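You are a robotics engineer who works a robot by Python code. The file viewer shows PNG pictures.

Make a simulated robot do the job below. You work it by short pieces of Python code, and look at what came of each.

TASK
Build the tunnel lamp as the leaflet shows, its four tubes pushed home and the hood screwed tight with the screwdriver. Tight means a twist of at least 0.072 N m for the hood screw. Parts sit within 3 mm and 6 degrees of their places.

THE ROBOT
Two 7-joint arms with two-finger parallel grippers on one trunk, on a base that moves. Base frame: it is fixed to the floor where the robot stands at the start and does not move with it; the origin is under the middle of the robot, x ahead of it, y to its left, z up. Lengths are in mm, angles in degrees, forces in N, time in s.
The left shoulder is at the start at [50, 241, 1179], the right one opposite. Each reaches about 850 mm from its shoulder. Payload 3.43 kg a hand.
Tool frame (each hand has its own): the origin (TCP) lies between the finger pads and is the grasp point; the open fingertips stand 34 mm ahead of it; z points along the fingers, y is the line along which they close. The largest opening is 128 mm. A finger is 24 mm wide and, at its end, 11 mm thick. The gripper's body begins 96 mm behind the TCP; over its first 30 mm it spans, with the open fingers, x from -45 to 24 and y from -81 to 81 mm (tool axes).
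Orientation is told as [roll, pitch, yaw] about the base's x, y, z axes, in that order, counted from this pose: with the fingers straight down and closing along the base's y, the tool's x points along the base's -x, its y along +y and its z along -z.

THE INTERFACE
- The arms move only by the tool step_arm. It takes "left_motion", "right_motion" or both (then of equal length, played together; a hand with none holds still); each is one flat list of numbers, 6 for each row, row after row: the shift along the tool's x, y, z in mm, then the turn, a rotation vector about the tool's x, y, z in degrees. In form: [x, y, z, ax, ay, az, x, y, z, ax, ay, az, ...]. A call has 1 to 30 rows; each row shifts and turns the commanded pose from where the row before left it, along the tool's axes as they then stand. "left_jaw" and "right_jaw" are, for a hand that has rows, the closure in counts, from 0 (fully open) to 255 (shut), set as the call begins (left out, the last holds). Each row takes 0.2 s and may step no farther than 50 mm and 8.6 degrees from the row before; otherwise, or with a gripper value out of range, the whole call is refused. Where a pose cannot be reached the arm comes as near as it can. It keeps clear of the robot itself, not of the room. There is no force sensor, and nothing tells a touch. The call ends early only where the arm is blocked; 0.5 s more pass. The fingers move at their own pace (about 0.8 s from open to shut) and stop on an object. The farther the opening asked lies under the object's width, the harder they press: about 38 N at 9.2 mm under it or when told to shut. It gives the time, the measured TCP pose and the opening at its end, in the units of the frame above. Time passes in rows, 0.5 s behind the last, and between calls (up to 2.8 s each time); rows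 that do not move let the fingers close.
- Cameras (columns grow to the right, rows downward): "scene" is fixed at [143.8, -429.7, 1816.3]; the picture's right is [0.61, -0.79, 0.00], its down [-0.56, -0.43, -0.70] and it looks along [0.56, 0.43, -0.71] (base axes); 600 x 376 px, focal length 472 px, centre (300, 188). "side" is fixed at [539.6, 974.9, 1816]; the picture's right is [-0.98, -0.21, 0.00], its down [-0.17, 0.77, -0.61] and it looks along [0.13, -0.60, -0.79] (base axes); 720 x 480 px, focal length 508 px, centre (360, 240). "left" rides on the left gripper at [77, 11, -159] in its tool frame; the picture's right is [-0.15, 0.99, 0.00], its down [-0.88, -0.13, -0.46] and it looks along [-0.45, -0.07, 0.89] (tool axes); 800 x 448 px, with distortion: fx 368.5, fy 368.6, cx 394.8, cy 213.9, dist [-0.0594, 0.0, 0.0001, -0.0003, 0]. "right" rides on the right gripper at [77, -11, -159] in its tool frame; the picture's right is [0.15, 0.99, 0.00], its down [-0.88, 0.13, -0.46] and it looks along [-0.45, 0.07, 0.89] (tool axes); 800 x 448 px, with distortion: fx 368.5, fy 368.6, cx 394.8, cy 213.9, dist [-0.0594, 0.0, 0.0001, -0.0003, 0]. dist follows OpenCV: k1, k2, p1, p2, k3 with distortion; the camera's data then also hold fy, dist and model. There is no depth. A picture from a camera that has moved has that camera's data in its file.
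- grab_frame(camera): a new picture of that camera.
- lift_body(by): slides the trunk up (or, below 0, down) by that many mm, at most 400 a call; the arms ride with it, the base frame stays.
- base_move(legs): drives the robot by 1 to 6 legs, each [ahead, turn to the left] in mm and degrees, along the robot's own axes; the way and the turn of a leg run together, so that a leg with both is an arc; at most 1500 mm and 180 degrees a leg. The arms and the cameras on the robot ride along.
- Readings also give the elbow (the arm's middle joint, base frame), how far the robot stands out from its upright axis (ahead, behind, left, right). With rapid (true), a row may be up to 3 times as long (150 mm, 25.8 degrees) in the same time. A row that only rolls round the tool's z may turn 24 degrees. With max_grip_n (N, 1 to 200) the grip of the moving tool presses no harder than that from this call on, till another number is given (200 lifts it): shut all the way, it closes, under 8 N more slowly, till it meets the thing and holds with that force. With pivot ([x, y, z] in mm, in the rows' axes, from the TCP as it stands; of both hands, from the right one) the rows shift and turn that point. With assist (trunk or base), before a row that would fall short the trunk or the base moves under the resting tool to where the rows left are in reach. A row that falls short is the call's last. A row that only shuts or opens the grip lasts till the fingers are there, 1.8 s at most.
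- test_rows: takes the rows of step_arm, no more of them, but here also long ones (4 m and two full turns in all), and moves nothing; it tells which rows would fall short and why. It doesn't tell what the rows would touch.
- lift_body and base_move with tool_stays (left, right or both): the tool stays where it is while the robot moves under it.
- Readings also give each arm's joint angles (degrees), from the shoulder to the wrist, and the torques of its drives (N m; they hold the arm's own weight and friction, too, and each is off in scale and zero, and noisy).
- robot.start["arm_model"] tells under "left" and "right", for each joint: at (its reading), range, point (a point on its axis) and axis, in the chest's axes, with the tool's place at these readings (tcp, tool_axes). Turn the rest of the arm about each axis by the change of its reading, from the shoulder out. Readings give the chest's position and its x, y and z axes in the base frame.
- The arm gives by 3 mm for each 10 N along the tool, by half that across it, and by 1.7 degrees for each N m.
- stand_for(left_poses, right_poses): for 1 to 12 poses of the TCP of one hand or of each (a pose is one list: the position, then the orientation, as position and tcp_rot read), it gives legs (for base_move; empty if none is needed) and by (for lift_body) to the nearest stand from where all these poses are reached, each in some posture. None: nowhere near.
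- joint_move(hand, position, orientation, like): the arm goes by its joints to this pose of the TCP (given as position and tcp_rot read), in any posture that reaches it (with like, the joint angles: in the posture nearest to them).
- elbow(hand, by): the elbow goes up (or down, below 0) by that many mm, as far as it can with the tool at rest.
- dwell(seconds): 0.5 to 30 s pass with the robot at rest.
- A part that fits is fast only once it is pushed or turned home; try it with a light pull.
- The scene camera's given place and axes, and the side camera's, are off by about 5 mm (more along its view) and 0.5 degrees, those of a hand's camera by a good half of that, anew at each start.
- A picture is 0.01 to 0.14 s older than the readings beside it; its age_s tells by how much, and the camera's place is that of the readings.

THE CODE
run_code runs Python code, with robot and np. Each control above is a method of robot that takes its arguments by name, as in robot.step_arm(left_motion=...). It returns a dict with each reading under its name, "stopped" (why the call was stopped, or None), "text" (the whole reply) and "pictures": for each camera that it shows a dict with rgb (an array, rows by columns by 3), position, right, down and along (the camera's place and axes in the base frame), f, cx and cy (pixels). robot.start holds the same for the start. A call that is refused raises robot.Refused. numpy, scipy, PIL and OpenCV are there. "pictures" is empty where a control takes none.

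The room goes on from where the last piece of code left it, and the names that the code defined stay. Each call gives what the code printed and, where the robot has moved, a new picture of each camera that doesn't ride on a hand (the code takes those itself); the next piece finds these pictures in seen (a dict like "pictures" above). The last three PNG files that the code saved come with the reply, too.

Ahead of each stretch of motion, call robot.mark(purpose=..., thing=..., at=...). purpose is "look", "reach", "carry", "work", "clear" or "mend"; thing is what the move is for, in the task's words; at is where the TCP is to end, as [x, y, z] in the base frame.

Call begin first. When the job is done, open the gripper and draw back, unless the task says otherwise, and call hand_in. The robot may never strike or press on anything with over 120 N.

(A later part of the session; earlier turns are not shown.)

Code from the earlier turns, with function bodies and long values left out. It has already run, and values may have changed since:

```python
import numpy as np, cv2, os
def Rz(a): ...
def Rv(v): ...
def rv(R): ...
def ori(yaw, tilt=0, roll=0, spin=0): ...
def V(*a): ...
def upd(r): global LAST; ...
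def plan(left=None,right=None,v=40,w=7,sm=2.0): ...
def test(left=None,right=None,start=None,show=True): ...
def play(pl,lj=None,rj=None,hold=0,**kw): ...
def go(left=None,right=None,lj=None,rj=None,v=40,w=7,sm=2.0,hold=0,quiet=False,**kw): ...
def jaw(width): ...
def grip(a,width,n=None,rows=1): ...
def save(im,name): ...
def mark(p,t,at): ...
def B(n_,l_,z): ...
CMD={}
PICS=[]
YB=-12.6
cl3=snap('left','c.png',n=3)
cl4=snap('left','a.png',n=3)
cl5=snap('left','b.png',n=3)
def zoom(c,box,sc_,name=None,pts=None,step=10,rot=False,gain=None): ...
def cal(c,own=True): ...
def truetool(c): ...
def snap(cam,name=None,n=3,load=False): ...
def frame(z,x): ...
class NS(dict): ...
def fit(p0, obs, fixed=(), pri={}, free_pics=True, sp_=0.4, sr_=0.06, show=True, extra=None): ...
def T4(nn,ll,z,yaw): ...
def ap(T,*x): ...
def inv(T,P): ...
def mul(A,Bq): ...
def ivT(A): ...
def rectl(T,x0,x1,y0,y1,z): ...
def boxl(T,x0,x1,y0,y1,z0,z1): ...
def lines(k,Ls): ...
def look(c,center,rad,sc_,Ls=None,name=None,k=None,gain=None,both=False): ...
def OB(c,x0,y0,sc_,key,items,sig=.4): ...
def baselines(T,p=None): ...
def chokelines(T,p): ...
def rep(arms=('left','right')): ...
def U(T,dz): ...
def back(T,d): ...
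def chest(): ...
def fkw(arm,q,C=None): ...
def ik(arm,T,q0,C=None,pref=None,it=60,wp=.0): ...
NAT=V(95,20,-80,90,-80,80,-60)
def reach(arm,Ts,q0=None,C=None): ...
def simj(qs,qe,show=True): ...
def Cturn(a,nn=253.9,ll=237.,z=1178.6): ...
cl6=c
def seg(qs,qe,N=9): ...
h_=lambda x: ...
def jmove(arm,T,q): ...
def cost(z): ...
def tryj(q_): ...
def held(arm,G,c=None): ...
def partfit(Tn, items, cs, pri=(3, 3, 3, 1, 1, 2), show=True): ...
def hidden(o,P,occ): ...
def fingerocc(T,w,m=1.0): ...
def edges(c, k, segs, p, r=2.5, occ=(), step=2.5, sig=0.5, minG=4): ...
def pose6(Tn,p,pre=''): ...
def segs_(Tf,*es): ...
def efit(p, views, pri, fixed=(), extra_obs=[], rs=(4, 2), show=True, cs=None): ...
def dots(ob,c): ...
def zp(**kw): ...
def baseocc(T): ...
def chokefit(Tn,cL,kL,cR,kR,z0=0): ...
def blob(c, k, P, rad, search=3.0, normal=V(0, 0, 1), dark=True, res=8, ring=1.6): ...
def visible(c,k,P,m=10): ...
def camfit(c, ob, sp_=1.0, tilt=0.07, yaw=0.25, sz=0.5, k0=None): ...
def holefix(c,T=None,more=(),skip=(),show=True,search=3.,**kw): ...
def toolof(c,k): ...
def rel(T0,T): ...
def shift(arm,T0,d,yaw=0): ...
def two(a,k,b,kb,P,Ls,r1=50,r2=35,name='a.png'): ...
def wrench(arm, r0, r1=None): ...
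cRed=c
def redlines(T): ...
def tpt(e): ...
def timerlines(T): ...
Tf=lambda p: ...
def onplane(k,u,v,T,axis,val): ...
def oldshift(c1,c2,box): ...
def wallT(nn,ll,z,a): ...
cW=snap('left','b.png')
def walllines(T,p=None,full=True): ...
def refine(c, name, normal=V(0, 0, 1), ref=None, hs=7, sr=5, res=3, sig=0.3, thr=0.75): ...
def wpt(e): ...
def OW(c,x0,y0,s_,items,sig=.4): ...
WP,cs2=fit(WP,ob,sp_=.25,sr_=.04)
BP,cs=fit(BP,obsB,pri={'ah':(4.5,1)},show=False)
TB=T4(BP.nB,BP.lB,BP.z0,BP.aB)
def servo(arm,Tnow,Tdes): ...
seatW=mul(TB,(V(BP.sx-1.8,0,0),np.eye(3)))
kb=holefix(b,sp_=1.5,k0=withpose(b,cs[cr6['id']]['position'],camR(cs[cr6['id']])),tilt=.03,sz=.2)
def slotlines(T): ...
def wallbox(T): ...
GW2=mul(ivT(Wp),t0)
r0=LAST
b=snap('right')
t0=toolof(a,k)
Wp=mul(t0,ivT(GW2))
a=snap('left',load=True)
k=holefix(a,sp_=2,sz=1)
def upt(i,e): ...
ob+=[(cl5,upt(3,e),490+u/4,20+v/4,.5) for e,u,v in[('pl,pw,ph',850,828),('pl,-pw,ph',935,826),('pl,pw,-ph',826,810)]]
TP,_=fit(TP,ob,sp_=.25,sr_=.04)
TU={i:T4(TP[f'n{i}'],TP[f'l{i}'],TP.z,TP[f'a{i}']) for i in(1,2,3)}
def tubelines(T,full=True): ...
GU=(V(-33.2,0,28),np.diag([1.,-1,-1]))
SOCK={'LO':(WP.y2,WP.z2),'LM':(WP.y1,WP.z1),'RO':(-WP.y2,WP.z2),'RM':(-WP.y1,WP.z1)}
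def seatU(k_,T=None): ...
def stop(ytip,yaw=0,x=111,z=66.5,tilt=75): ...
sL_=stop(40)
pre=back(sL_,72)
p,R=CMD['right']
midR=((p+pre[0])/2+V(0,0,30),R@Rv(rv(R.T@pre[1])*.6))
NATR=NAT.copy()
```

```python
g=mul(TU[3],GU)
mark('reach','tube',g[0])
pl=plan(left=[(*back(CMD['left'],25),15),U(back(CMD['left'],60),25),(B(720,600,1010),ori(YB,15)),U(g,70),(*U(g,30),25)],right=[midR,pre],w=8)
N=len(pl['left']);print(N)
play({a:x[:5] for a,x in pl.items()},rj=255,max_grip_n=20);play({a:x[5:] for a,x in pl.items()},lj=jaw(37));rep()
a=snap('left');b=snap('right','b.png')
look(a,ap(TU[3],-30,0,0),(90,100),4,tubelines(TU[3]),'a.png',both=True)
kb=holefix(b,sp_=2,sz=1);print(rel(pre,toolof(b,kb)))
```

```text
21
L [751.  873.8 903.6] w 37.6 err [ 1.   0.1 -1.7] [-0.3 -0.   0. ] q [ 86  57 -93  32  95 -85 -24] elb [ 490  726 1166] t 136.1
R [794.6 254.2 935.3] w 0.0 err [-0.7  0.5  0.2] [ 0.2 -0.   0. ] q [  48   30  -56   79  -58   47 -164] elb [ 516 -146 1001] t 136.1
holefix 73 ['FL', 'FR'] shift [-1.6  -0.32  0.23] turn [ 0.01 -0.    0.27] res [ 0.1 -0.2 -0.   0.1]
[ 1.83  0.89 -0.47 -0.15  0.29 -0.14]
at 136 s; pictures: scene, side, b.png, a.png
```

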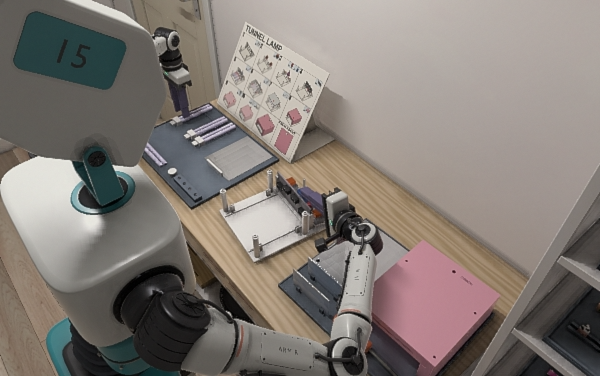

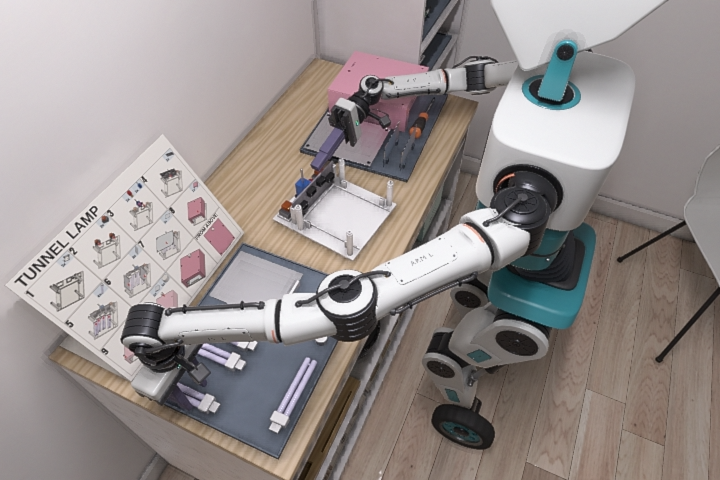

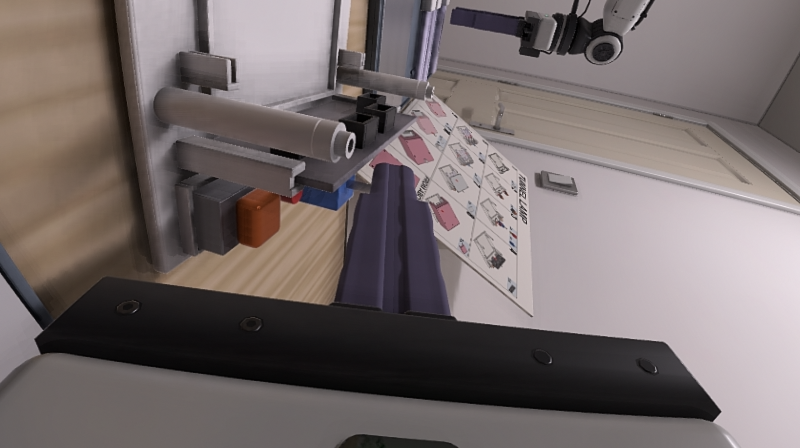

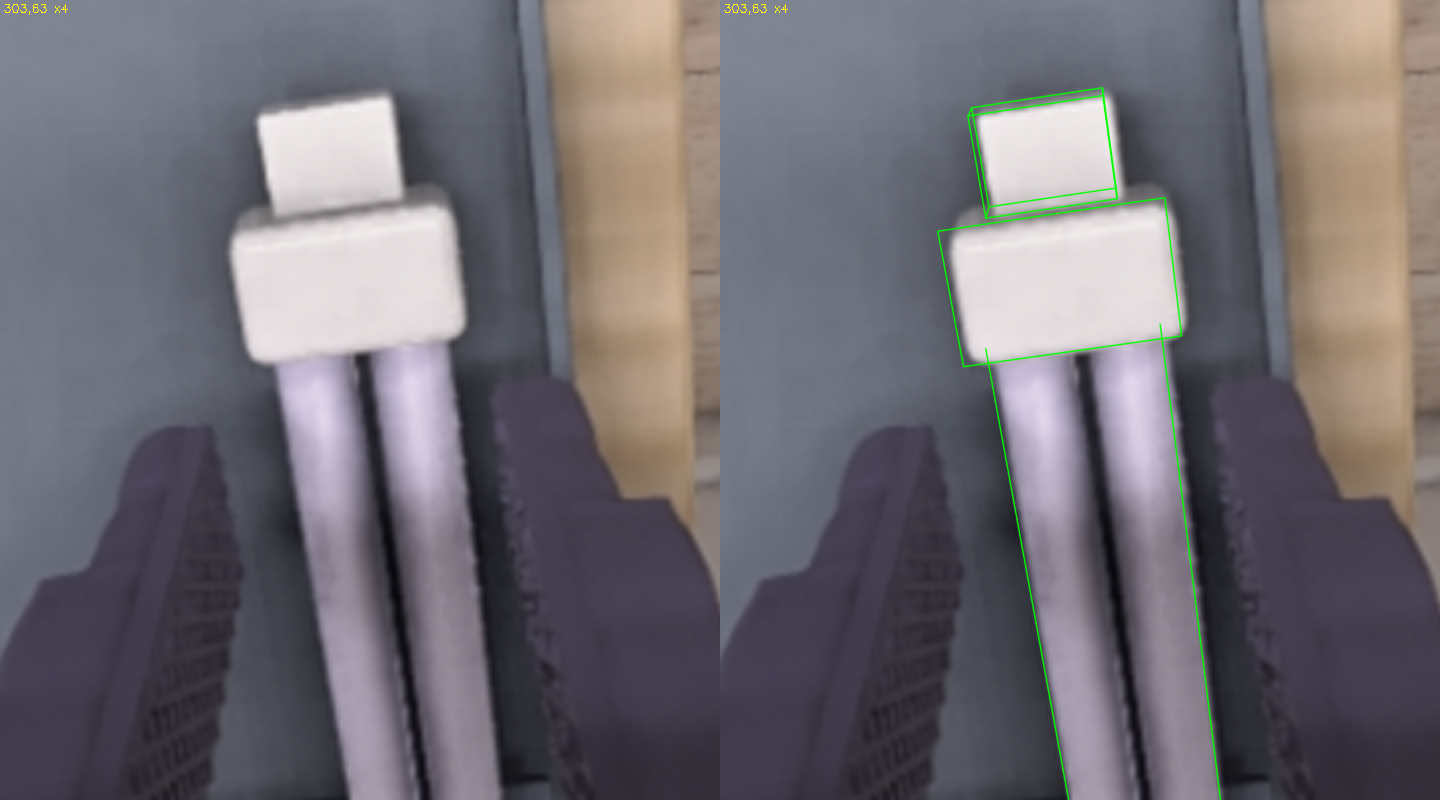

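```python
GU=(V(-33.2,0,29.3),np.diag([1.,-1,-1]))
TU[3]=(TU[3][0]+B(0,1.2,0),TU[3][1]);g=mul(TU[3],GU)
t1=servo('left',truetool(a),g);tr=servo('right',toolof(b,kb),sL_)
r0R=LAST
go(left=[(*U(t1,8),12),(*t1,5)],right=[(*back(tr,62),12),(*tr,14)],lj=jaw(34),hold=1);print(wrench('right',r0R))
a0=snap('left');print(rel(g,truetool(a0)))
b=snap('right','b.png');kb=holefix(b,sp_=2,sz=1);print(rel(sL_,toolof(b,kb)))
look(a0,ap(TU[3],-30,0,0),(90,100),4,tubelines(TU[3]),'a.png',both=True);
```

```text
L [750.3 874.8 877.2] w 34.7 err [ 1.5 -0.2 -0.9] [-0.2  0.1 -0.1] q [ 85  56 -99  29 100 -81 -25] elb [ 498  721 1157] t 138.0
R [805.2 322.9 916.9] w 0.0 err [-0.9  0.3  1.4] [ 0.3 -0.1  0.3] q [  51   19  -61   70  -60   43 -165] elb [543 -90 994] t 138.0
[-2.8  -3.9   0.5   0.15 -0.09 -0.45]
[-0.87  0.17 -0.49 -0.13  0.16  0.02]
holefix 75 ['FL', 'FR'] shift [-0.26 -2.05 -0.23] turn [ 0.   -0.    0.19] res [ 0.  -0.1 -0.   0. ]
[-0.92 -0.87 -1.32 -0.11  0.14 -0.08]
at 138 s; pictures: scene, side, b.png, a.png
```

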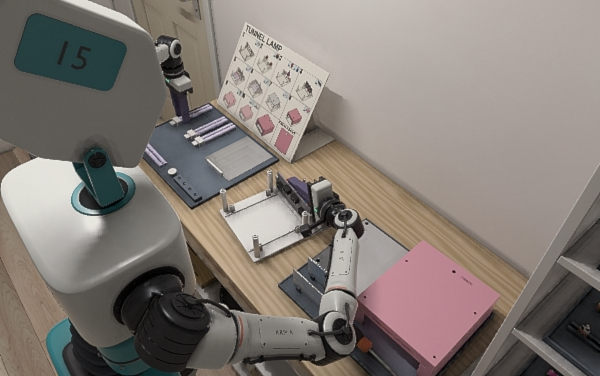

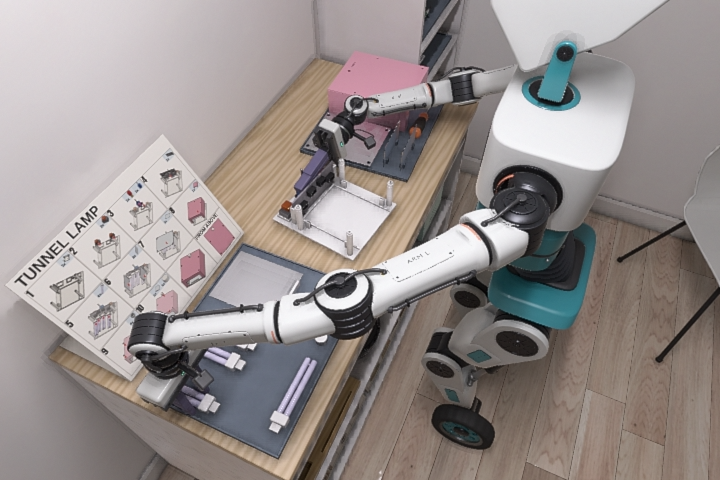

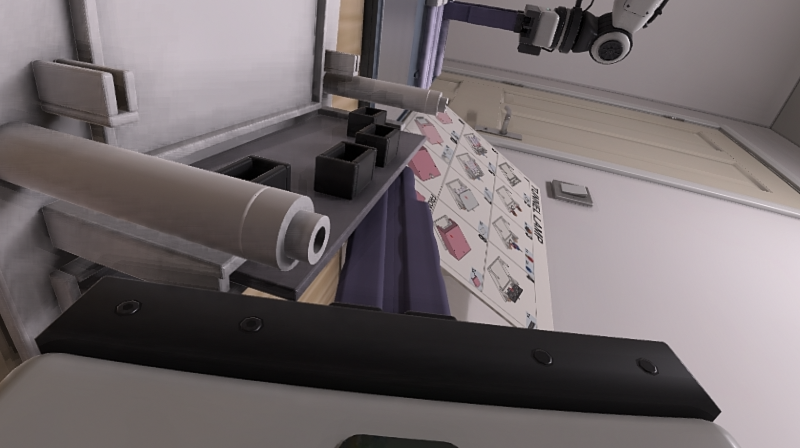

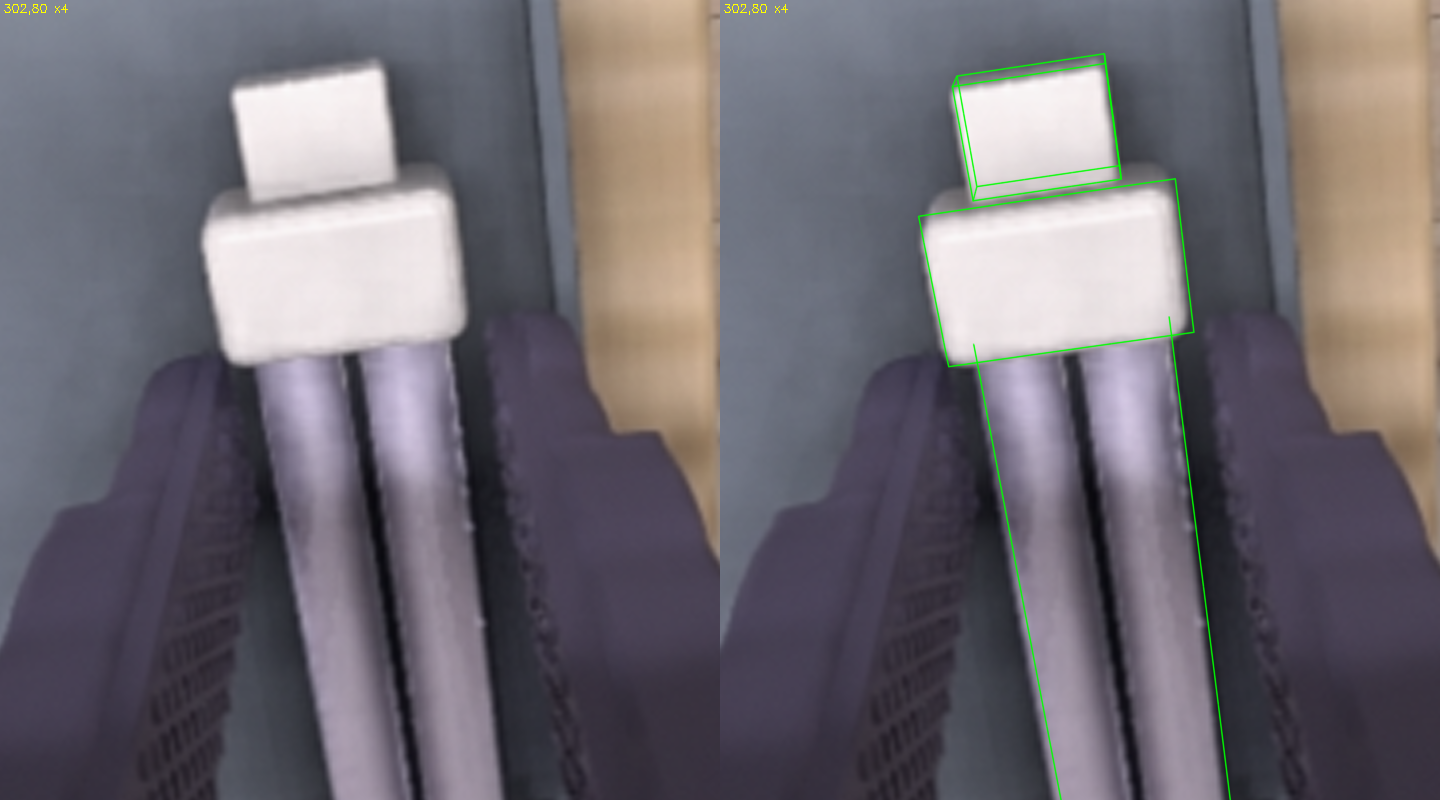

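```python
grip('left',0,n=20)
a1=snap('left');G3=mul(ivT(TU[3]),truetool(a0));G3=(G3[0]*V(1,0,1),GU[1]);print(G3[0])
def pre_(k_,d,T=None): return mul(seatU(k_,T),(V(-d,0,0),np.eye(3)))
tg=mul(pre_('LO',20),G3);g=CMD['left']
m=(B(725,600,990),Rz(-95)@g[1])
wp=[(*U(g,20),15),U(g,95),m,U(tg,70),(*tg,18)]
r=test(left=wp);assert 'every row' in r['text']
mark('carry','tube',mul(seatU('LO'),G3)[0])
go(left=wp,w=8,hold=1)
a=snap('left','b.png');b=snap('right');k=holefix(a,sp_=2,sz=.8);t0=toolof(a,k);Tp=mul(t0,ivT(G3));print(rel(seatU('LO'),Tp))
kb=holefix(b,sp_=2,sz=1)
def socklines(T): return [np.array([ap(T,x,y,z) for y,z in((-a_,-b_),(a_,-b_),(a_,b_),(-a_,b_),(-a_,-b_))]) for x,a_,b_ in((0,12.4,7.4),(0,9.7,4.6))]
def tv(a,k,b,kb,S,Tp,name='a.png',r1=45,r2=35):
    Ls=tubelines(Tp,False)+socklines(S);P=ap(S,-6,0,0)
    save(np.vstack([np.hstack([look(a,P,r1,250/r1,x,k=k,gain=(0,220)),look(b,P,(r2+10,r2),250/r2,x,k=kb,gain=(0,150))]) for x in(None,Ls)]),name)
tv(a,k,b,kb,seatU('LO'),Tp)
```

```text
L [749.9 875.1 876.7] w 25.6 err [ 1.   0.  -1.4] [-0.1  0.1 -0.1] q [ 85  56 -99  29 100 -81 -25] elb [ 494  721 1154] t 139.0
[-34.06  -0.    29.79]
every row is in reach
L [726.  384.  910.4] w 25.6 err [-0.1  0.6 -1.9] [-0.1 -0.3  0.2] q [  91   35  -96   98   90  -84 -125] elb [ 570  642 1179] t 146.3
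holefix 77 ['FL', 'FR'] shift [ 0.63  1.11 -0.27] turn [ 0.01 -0.    0.1 ] res [ 0.   0.  -0.  -0.1]
[-19.39   1.02  -1.32  -0.12  -0.27   0.23]
holefix 78 ['FR'] shift [ 0.54 -1.36 -0.44] turn [ 0.   -0.    0.03] res [-0.  0.]
at 146 s; pictures: scene, side, b.png, a.png
```

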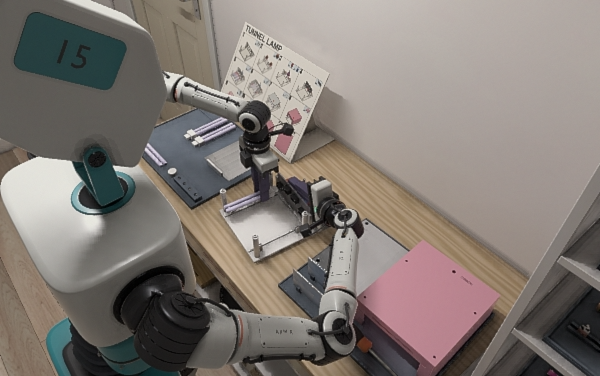

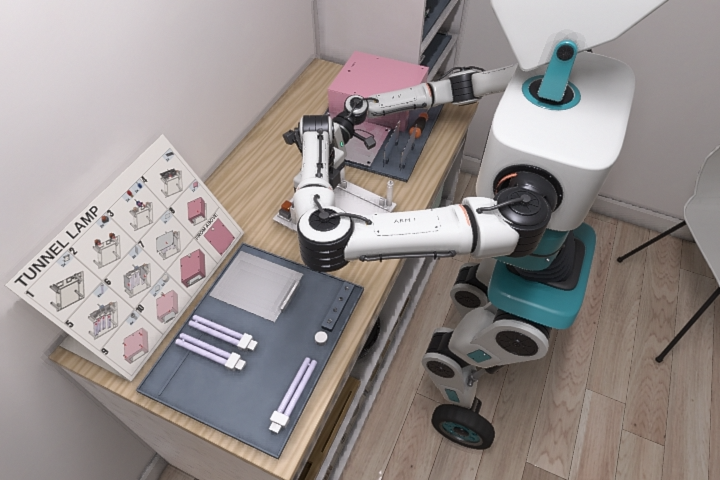

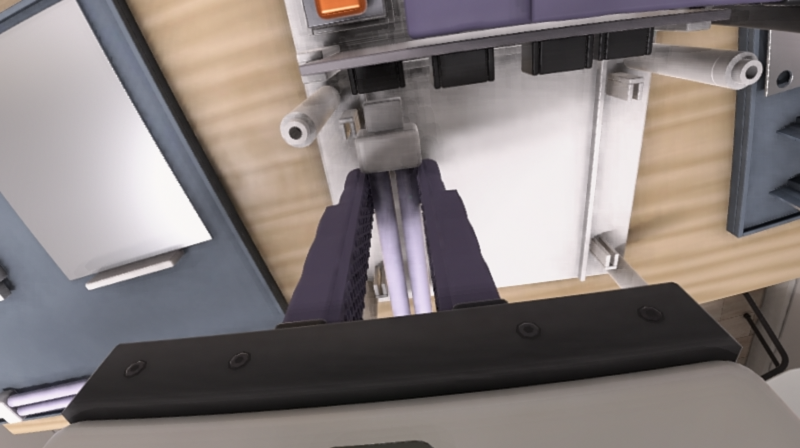

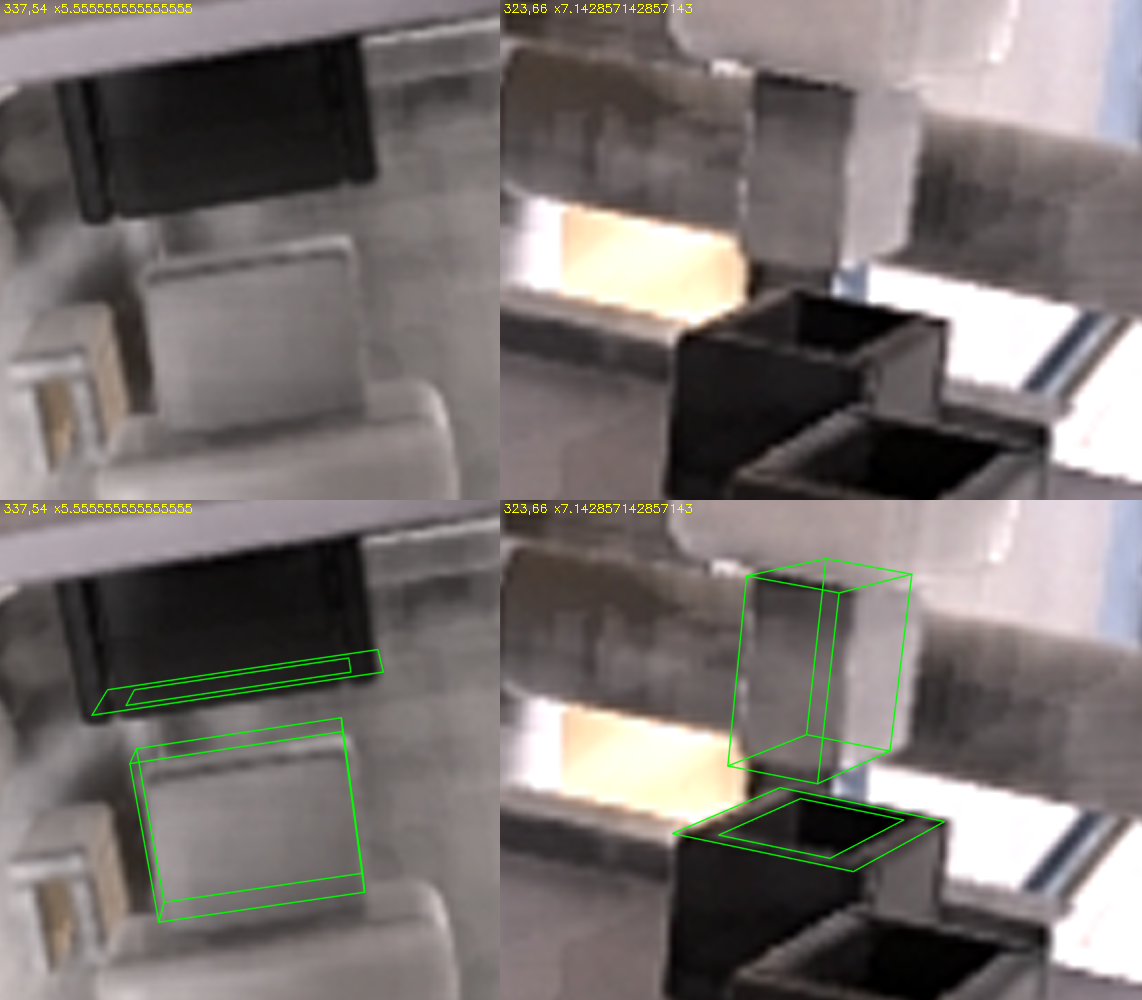

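```python
save(np.hstack([zoom(x,(335,80,455,320),4) for x in(a0,a1,a)]),'a.png')
zoom(b,(300,0,440,160),7,'b.png',gain=(0,200))
sd=snap('side');sc_=snap('scene');print(rel(TB,Tp))
save(np.hstack([look(sc_,ap(Tp,-60,0,0),40,8,tubelines(Tp)),look(sc_,ap(Tp,-60,0,0),40,8)]),'c.png')
```

```text
[60.25 58.34 40.03 -0.12 -0.27  0.23]
at 146 s; pictures: a.png, b.png, c.png
```

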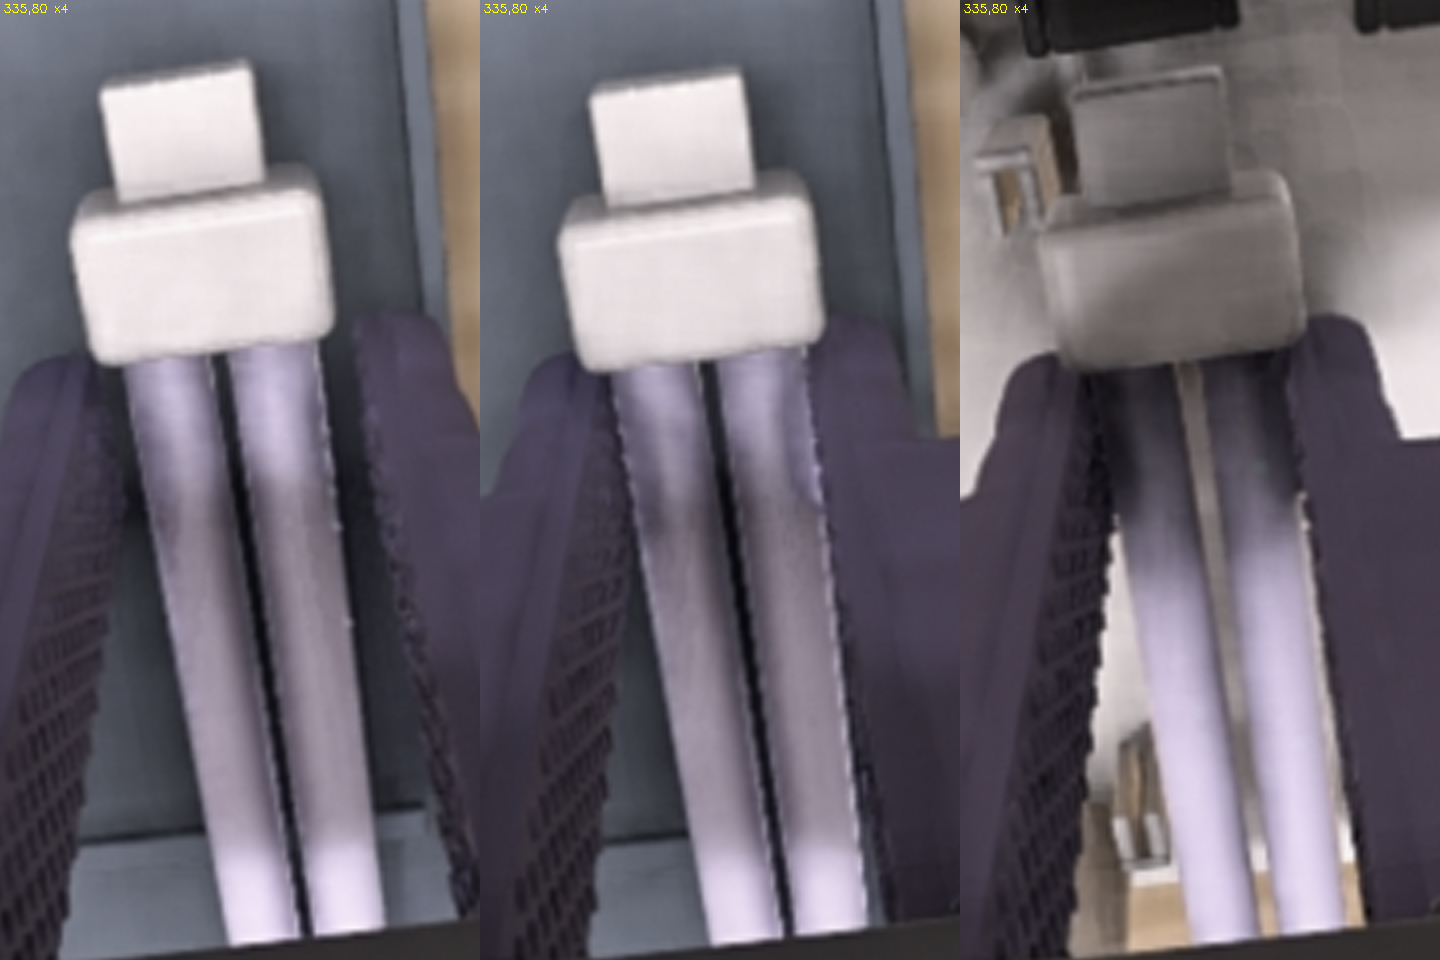

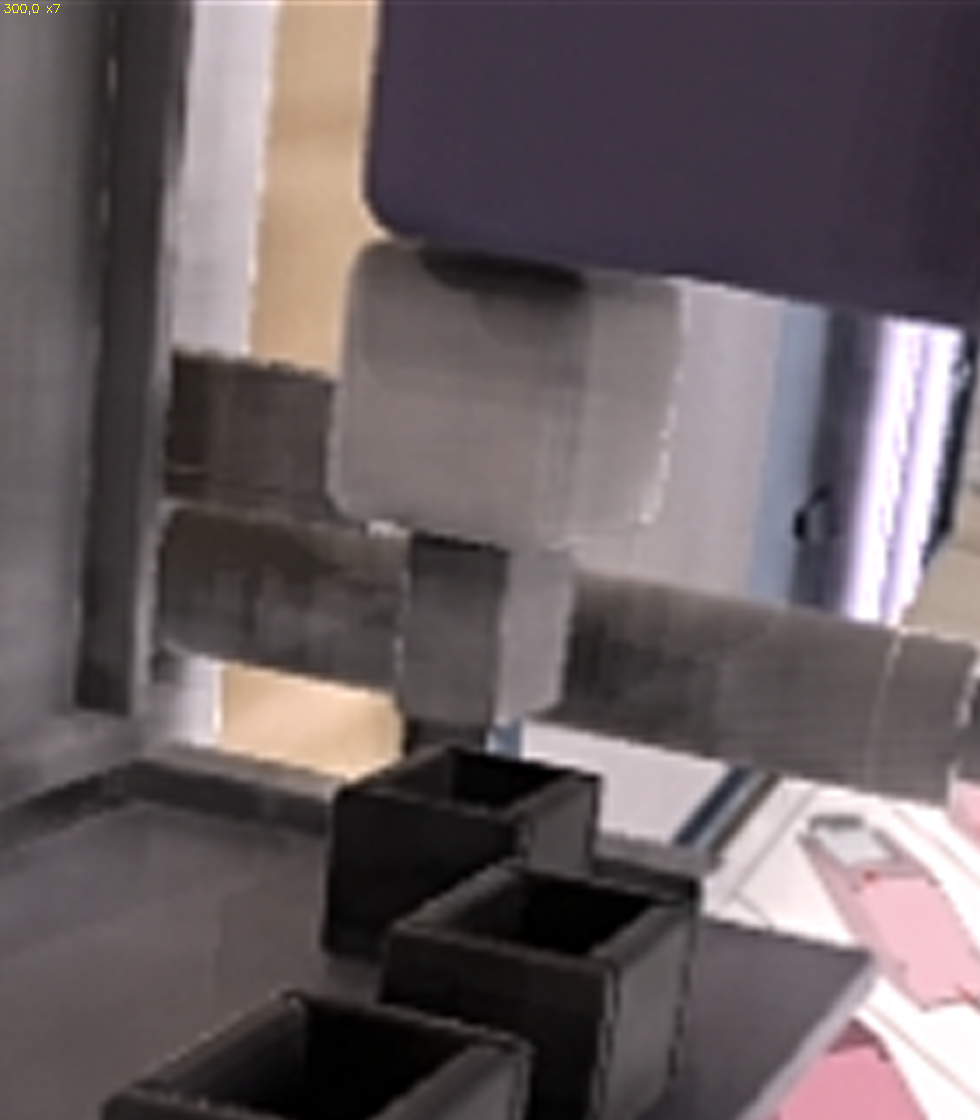

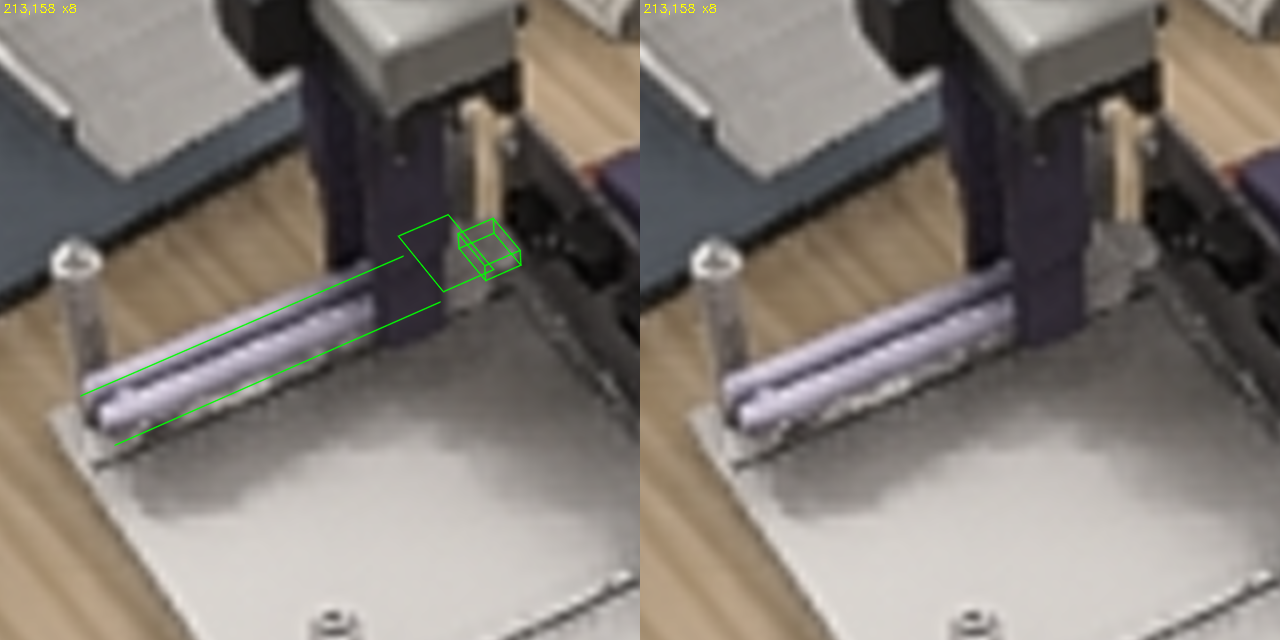

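```python
def plugfit(Tn,Sn,items,pri=None,show=True):
    # items: (picture,camera,x0,y0,scale,[('T'|'S',expr,u,v)])
    ob=[]
    for j,(c,k,x0,y0,s_,L) in enumerate(items):
        cc=dict(k,id=-1-j,cam='fix',rgb=c['rgb'])
        for wh,e,u,v,*sg in L:
            code=compile(e,'x','eval');ob.append((cc,(lambda p,wh=wh,code=code:ap(pose6(Tn,p) if wh=='T' else pose6(Sn,p,'s'),eval(code,{},p))),x0+u/s_,y0+v/s_,sg[0] if sg else .4))
    p=zp(sx=0,sy=0,sz=0,su=0,sv=0,sw=0,pl=14,pw=9.4,ph=3.9,A=12.4,Bb=7.4,ia=9.7,ib=4.5,bw=15.5)
    pr={'x':(0,2),'y':(0,2),'z':(0,1.5),'u':(0,1),'v':(0,.7),'w':(0,.7),'sx':(0,1),'sy':(0,1),'sz':(0,.7),'su':(0,.2),'sv':(0,.8),'sw':(0,.4),'pl':(14,.4),'pw':(9.4,.2),'ph':(3.9,.3),'A':(12.4,.2),'Bb':(7.4,.2),'ia':(9.7,.4),'ib':(4.5,.4),'bw':(15.5,.3)};pr.update(pri or {})
    p,_=fit(p,ob,pri=pr,free_pics=False,show=show);T,S=pose6(Tn,p),pose6(Sn,p,'s')
    print('tip in socket frame',inv(S,ap(T,p.pl,0,0)),'turn',rv(S[1].T@T[1]));return T,S
Tp2,S2=plugfit(Tp,seatU('LO'),[(a,k,335,80,4,[('T','pl,pw,ph',113,97),('T','pl,-pw,ph',262,76),('T','0,pw,ph',124,209),('T','0,-pw,ph',271,191),('S','0,A,Bb',69,57),('S','0,-A,Bb',280,26),('T','-115,0,0',306,937,1)]),
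 (b,kb,300,0,7,[('T','pl,-pw,-ph',399,707),('T','pl,-pw,ph',494,724),('T','0,-pw,-ph',411,534),('T','0,-pw,ph',508,550),('T','pl,pw,ph',557,702),('S','0,-A,-Bb',333,793),('S','0,-A,Bb',524,822),('S','0,A,Bb',600,776),('S','0,A,-Bb',437,746),('S','0,-ia,-ib',385,793),('S','0,-ia,ib',505,811),('S','0,ia,ib',563,780),('S','0,ia,-ib',456,756)])])
tv(a,k,b,kb,S2,Tp2)
```

```text
x -0.76(0.12), y -0.54(0.13), z 1.49(0.16), u -0.09(0.70), v 0.77(0.50), w -0.61(0.24), sx -0.03(0.08), sy 0.46(0.13), sz 0.58(0.10), su -0.20(0.19), sv -1.56(0.51), sw -0.09(0.28), pl 13.65(0.15), pw 9.26(0.11), ph 3.94(0.12), A 12.38(0.11), Bb 7.67(0.11), ia 9.06(0.27), ib 4.89(0.12), bw 15.50(0.30)
  pic -1 n 7 med 0.94 big [(3, 1.3), (6, 10.4)]
  pic -2 n 13 med 0.59 big [(2, 1.3)]
tip in socket frame [-6.49 -0.08 -0.36] turn [-0.02  2.06 -0.29]
at 146 s; pictures: a.png
```

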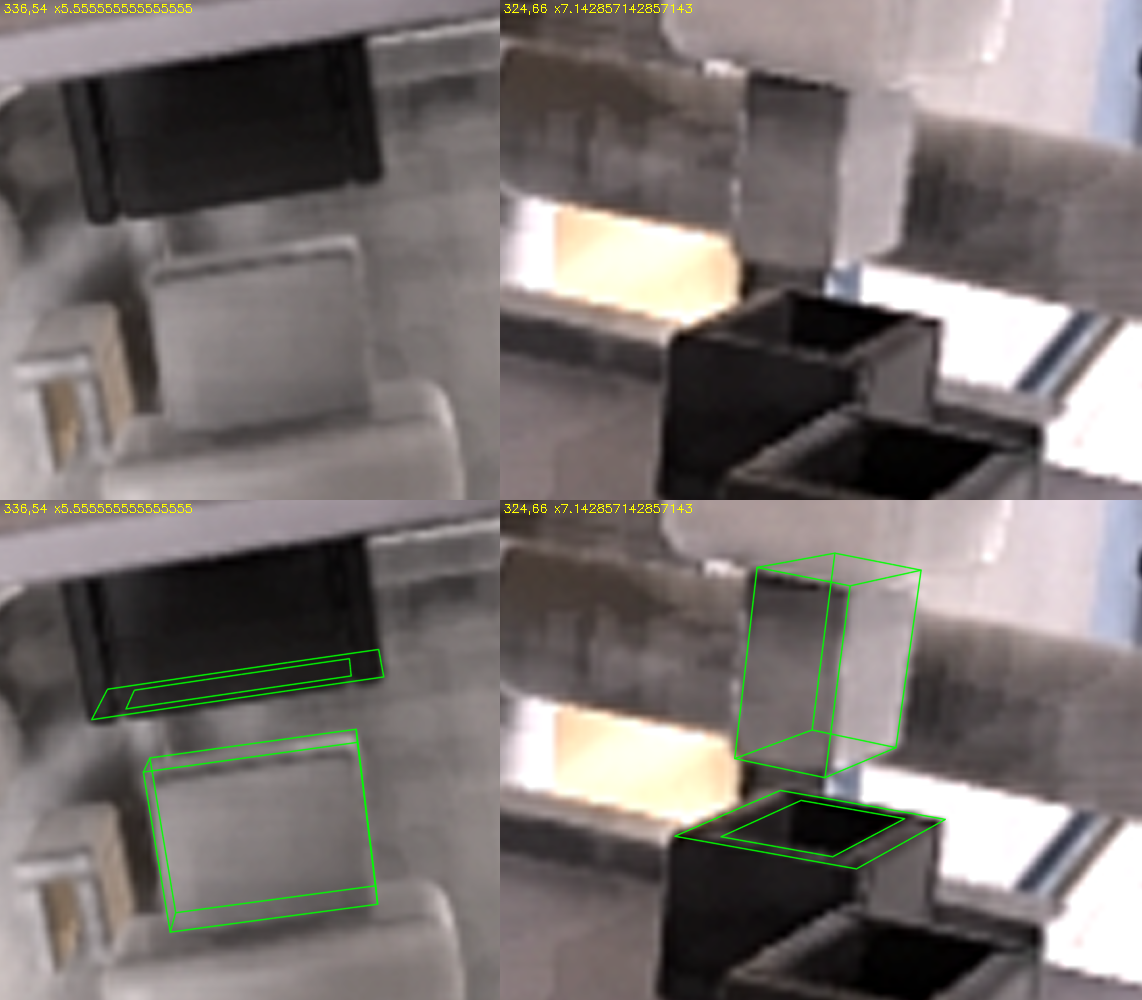

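```python
S=(S2[0],seatU('LO')[1]);Tp=(S[0]+S[1]@V(-6.5-13.7,-.05,-.05),Tp[1]);G3=mul(ivT(Tp),t0);print(G3[0]);r0=LAST
mark('work','tube',mul(S,G3)[0])
def tubestate(S,G,img=True,name='a.png',**kw):
    global a,b,k,kb,t0,Tp
    a=snap('left',load=True);b=snap('right',load=True);k=holefix(a,sp_=4,sz=.8,yaw=1,search=6,**kw);t0=toolof(a,k);Tp=mul(t0,ivT(G))
    print('tube',rel(S,Tp),'F left',wrench('left',r0),'F right',wrench('right',r0))
    kb=holefix(b,sp_=3,sz=1,yaw=.7,show=False,search=5)
    if img: save(np.hstack([look(a,ap(S,-6,0,0),60,4.5,None,k=k,gain=(0,220)),look(b,ap(S,-6,0,0),(60,45),6,None,k=kb,gain=(0,150))]),name)
go(left=[(*shift('left',S,(9.5,0,0)),3)],sm=1.5,hold=1)
tubestate(S,G3)
```

```text
[-33.23   0.61  27.93]
L [734.5 382.5 910.4] w 25.6 err [-1.   0.4 -1.9] [-0.3 -0.5  0.1] q [  90   34  -96   96   90  -84 -126] elb [ 575  636 1180] t 147.6
holefix 81 ['FL', 'FR'] shift [ 1.02  0.82 -0.49] turn [ 0.01 -0.    0.12] res [ 0.1 -0.  -0.1 -0. ]
tube [-11.28  -0.24  -0.03  -0.16  -0.46   0.24] F left [-0.1   0.5   0.6  -0.11 -0.04 -0.03] F right [-0.5  -1.1   0.6  -0.08 -0.02 -0.08]
at 148 s; pictures: scene, side, a.png
```

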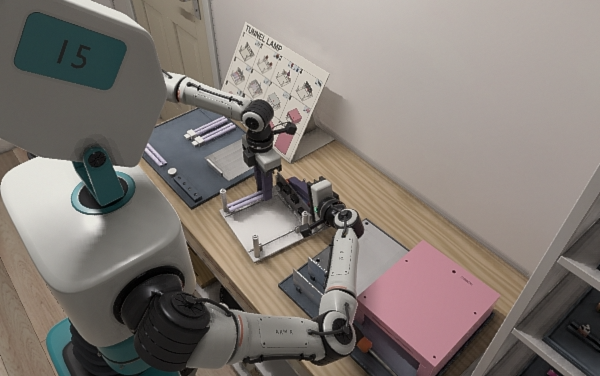

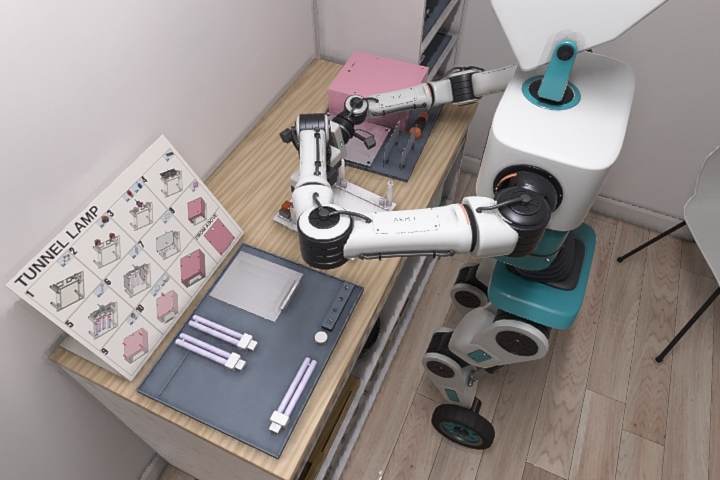

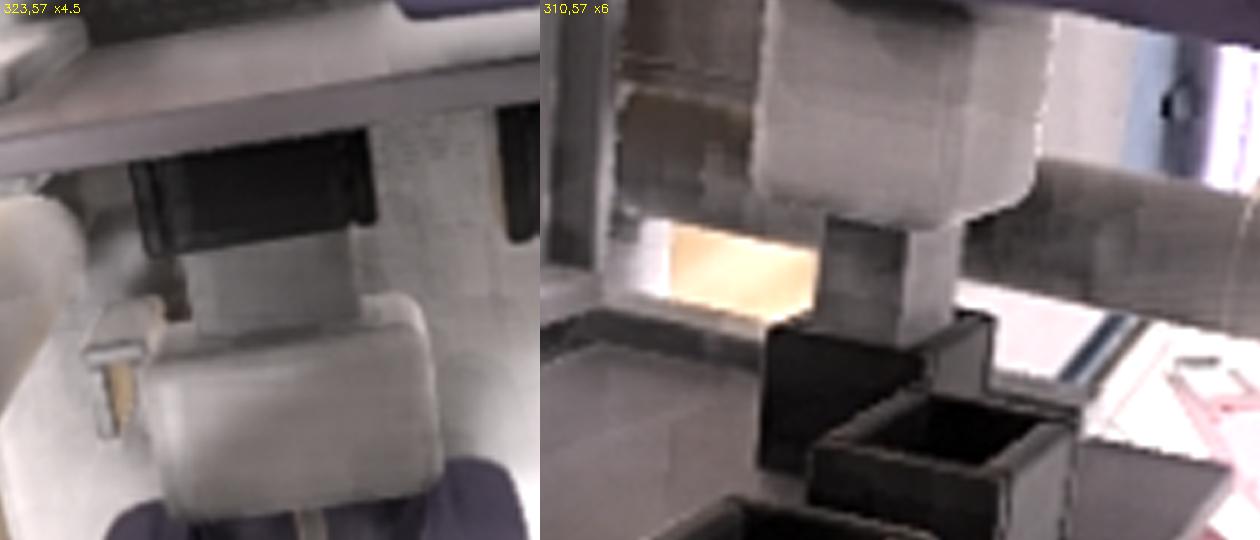

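```python
go(left=[(*shift('left',S,(16,.1,0)),3)],sm=1.5,hold=1)
tubestate(S,G3);rep(['right'])
```

```text
L [747.5 382.  911.4] w 25.5 err [-3.9  1.7 -0.9] [-0.1  0.2 -0.2] q [  90   32  -96   91   90  -84 -129] elb [ 578  624 1174] t 149.3
holefix 83 ['FL', 'FR'] shift [-0.81 -0.47 -0.84] turn [ 0.01 -0.    0.86] res [ 0.1  0.  -0.1 -0.1]
tube [-0.76 -0.24  0.33 -0.11  0.26  0.65] F left [-8.    1.5   2.1   0.02 -0.19 -0.12] F right [-0.6  -1.1   0.6  -0.08 -0.03 -0.08]
R [804.  323.3 917.3] w 0.0 err [-2.1  0.7  1.8] [ 0.2 -0.2  0.3] q [  50   19  -61   70  -60   43 -165] elb [544 -88 995] t 149.3
at 149 s; pictures: scene, side, a.png
```

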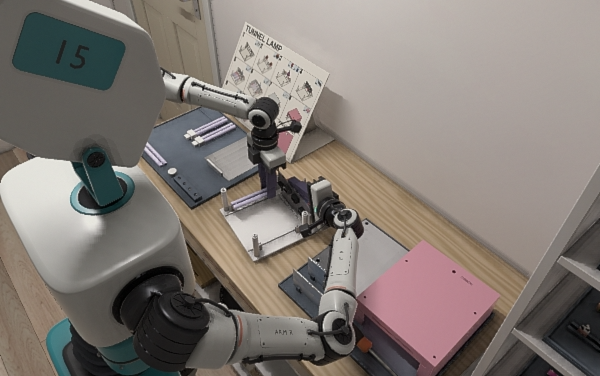

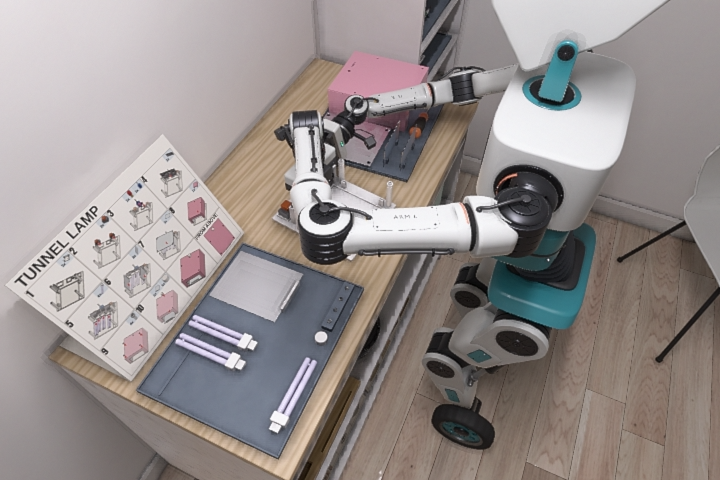

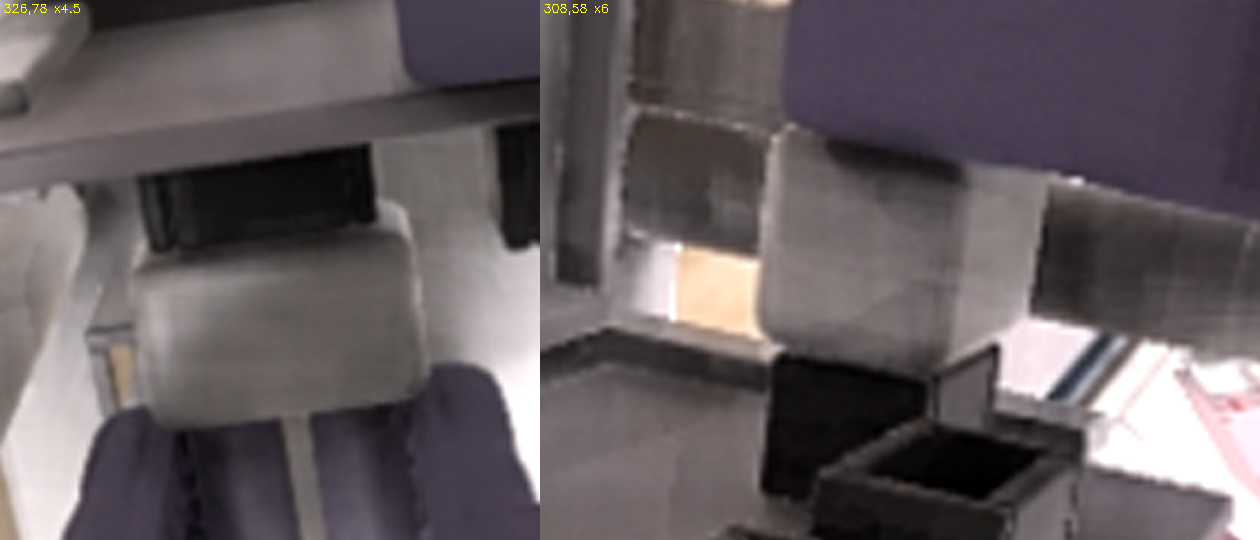

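```python
go(left=[(*shift('left',S,(9,0,0)),3)],sm=1.5,hold=1)
tubestate(S,G3);rep(['right'])
print('in-hand',oldshift(PICS[77],a,(360,135,418,168)))
```

```text
L [753.1 380.  912. ] w 25.3 err [-7.2  1.  -0.3] [ 0.1  1.3 -0.8] q [  90   31  -96   88   91  -85 -131] elb [ 582  618 1176] t 150.6
holefix 85 ['FL', 'FR'] shift [-6.16  0.19 -0.6 ] turn [ 0.01 -0.    1.84] res [ 0.1  0.1 -0.1 -0.1]
tube [-0.49 -0.79 -0.31 -0.11  1.22  1.12] F left [-16.1    4.     4.3   -0.15  -0.19  -0.32] F right [ 7.4  -1.6  -0.7   0.08 -0.04  0.23]
R [808.4 320.6 916.8] w 0.0 err [ 2.3 -2.   1.3] [ 0.1 -0.4 -0.3] q [  50   19  -61   70  -60   42 -165] elb [544 -88 995] t 150.6
in-hand (array([-1.11,  2.38], dtype=float32), 0.86)
at 151 s; pictures: scene, side, a.png
```

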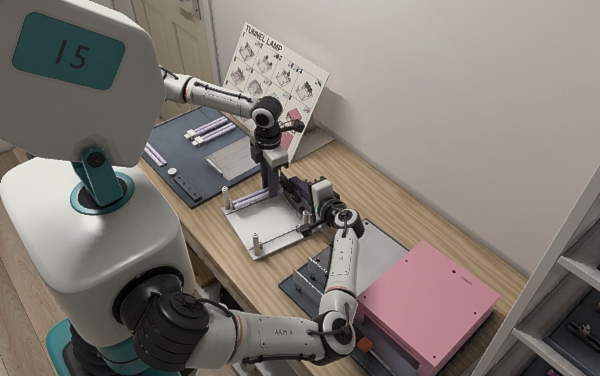

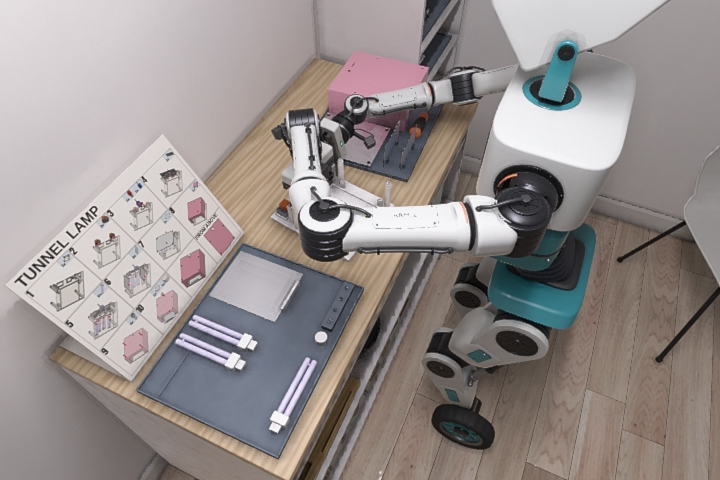

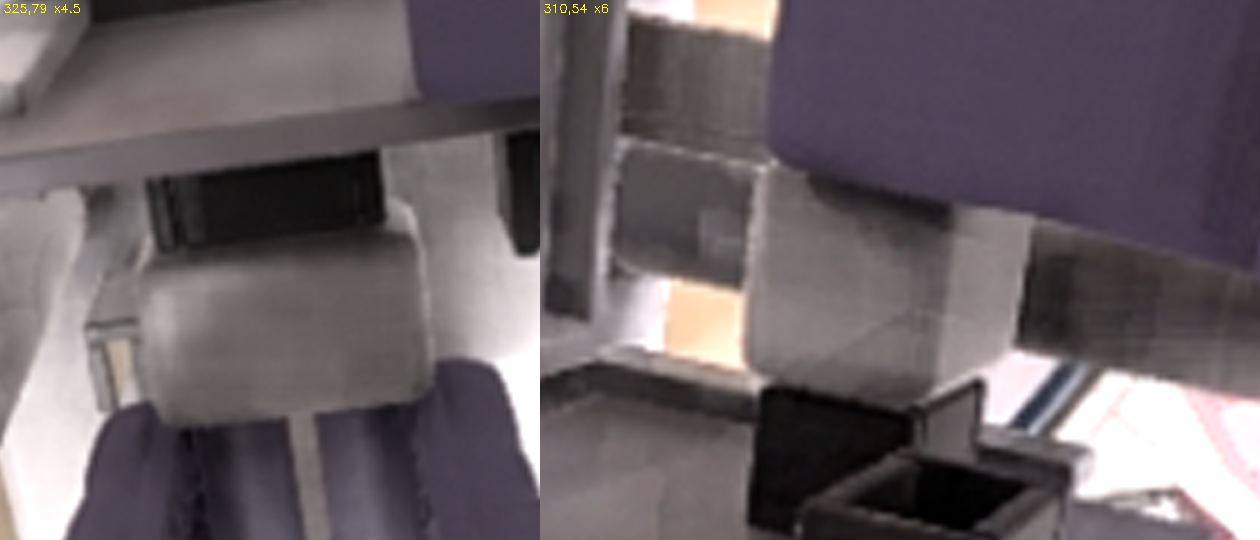

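```python
aH=a;bH=b
go(left=[(*shift('left',S,(-10.5,0,0),-1.3),4)],sm=1.5,hold=1)
tubestate(S,G3);rep(['right'])
```

```text
L [753.1 381.2 911.6] w 25.3 err [ 3.2  0.8 -0.7] [-0.  -0.1  0. ] q [  90   32  -96   90   90  -84 -130] elb [ 580  627 1178] t 151.9
holefix 87 ['FL', 'FR'] shift [-6.43 -0.26 -0.44] turn [ 0.01 -0.    1.75] res [ 0.1  0.1 -0.1 -0.1]
tube [-0.56 -0.76 -0.05  0.05 -0.09  0.51] F left [ 1.7   0.4  -0.8  -0.22 -0.2   0.1 ] F right [ 2.4  -1.8   1.   -0.14 -0.01 -0.07]
R [808.6 321.2 917.1] w 0.0 err [ 2.4 -1.4  1.6] [ 0.3 -0.2  0. ] q [  50   19  -61   70  -60   43 -165] elb [544 -88 995] t 151.9
at 152 s; pictures: scene, side, a.png
```

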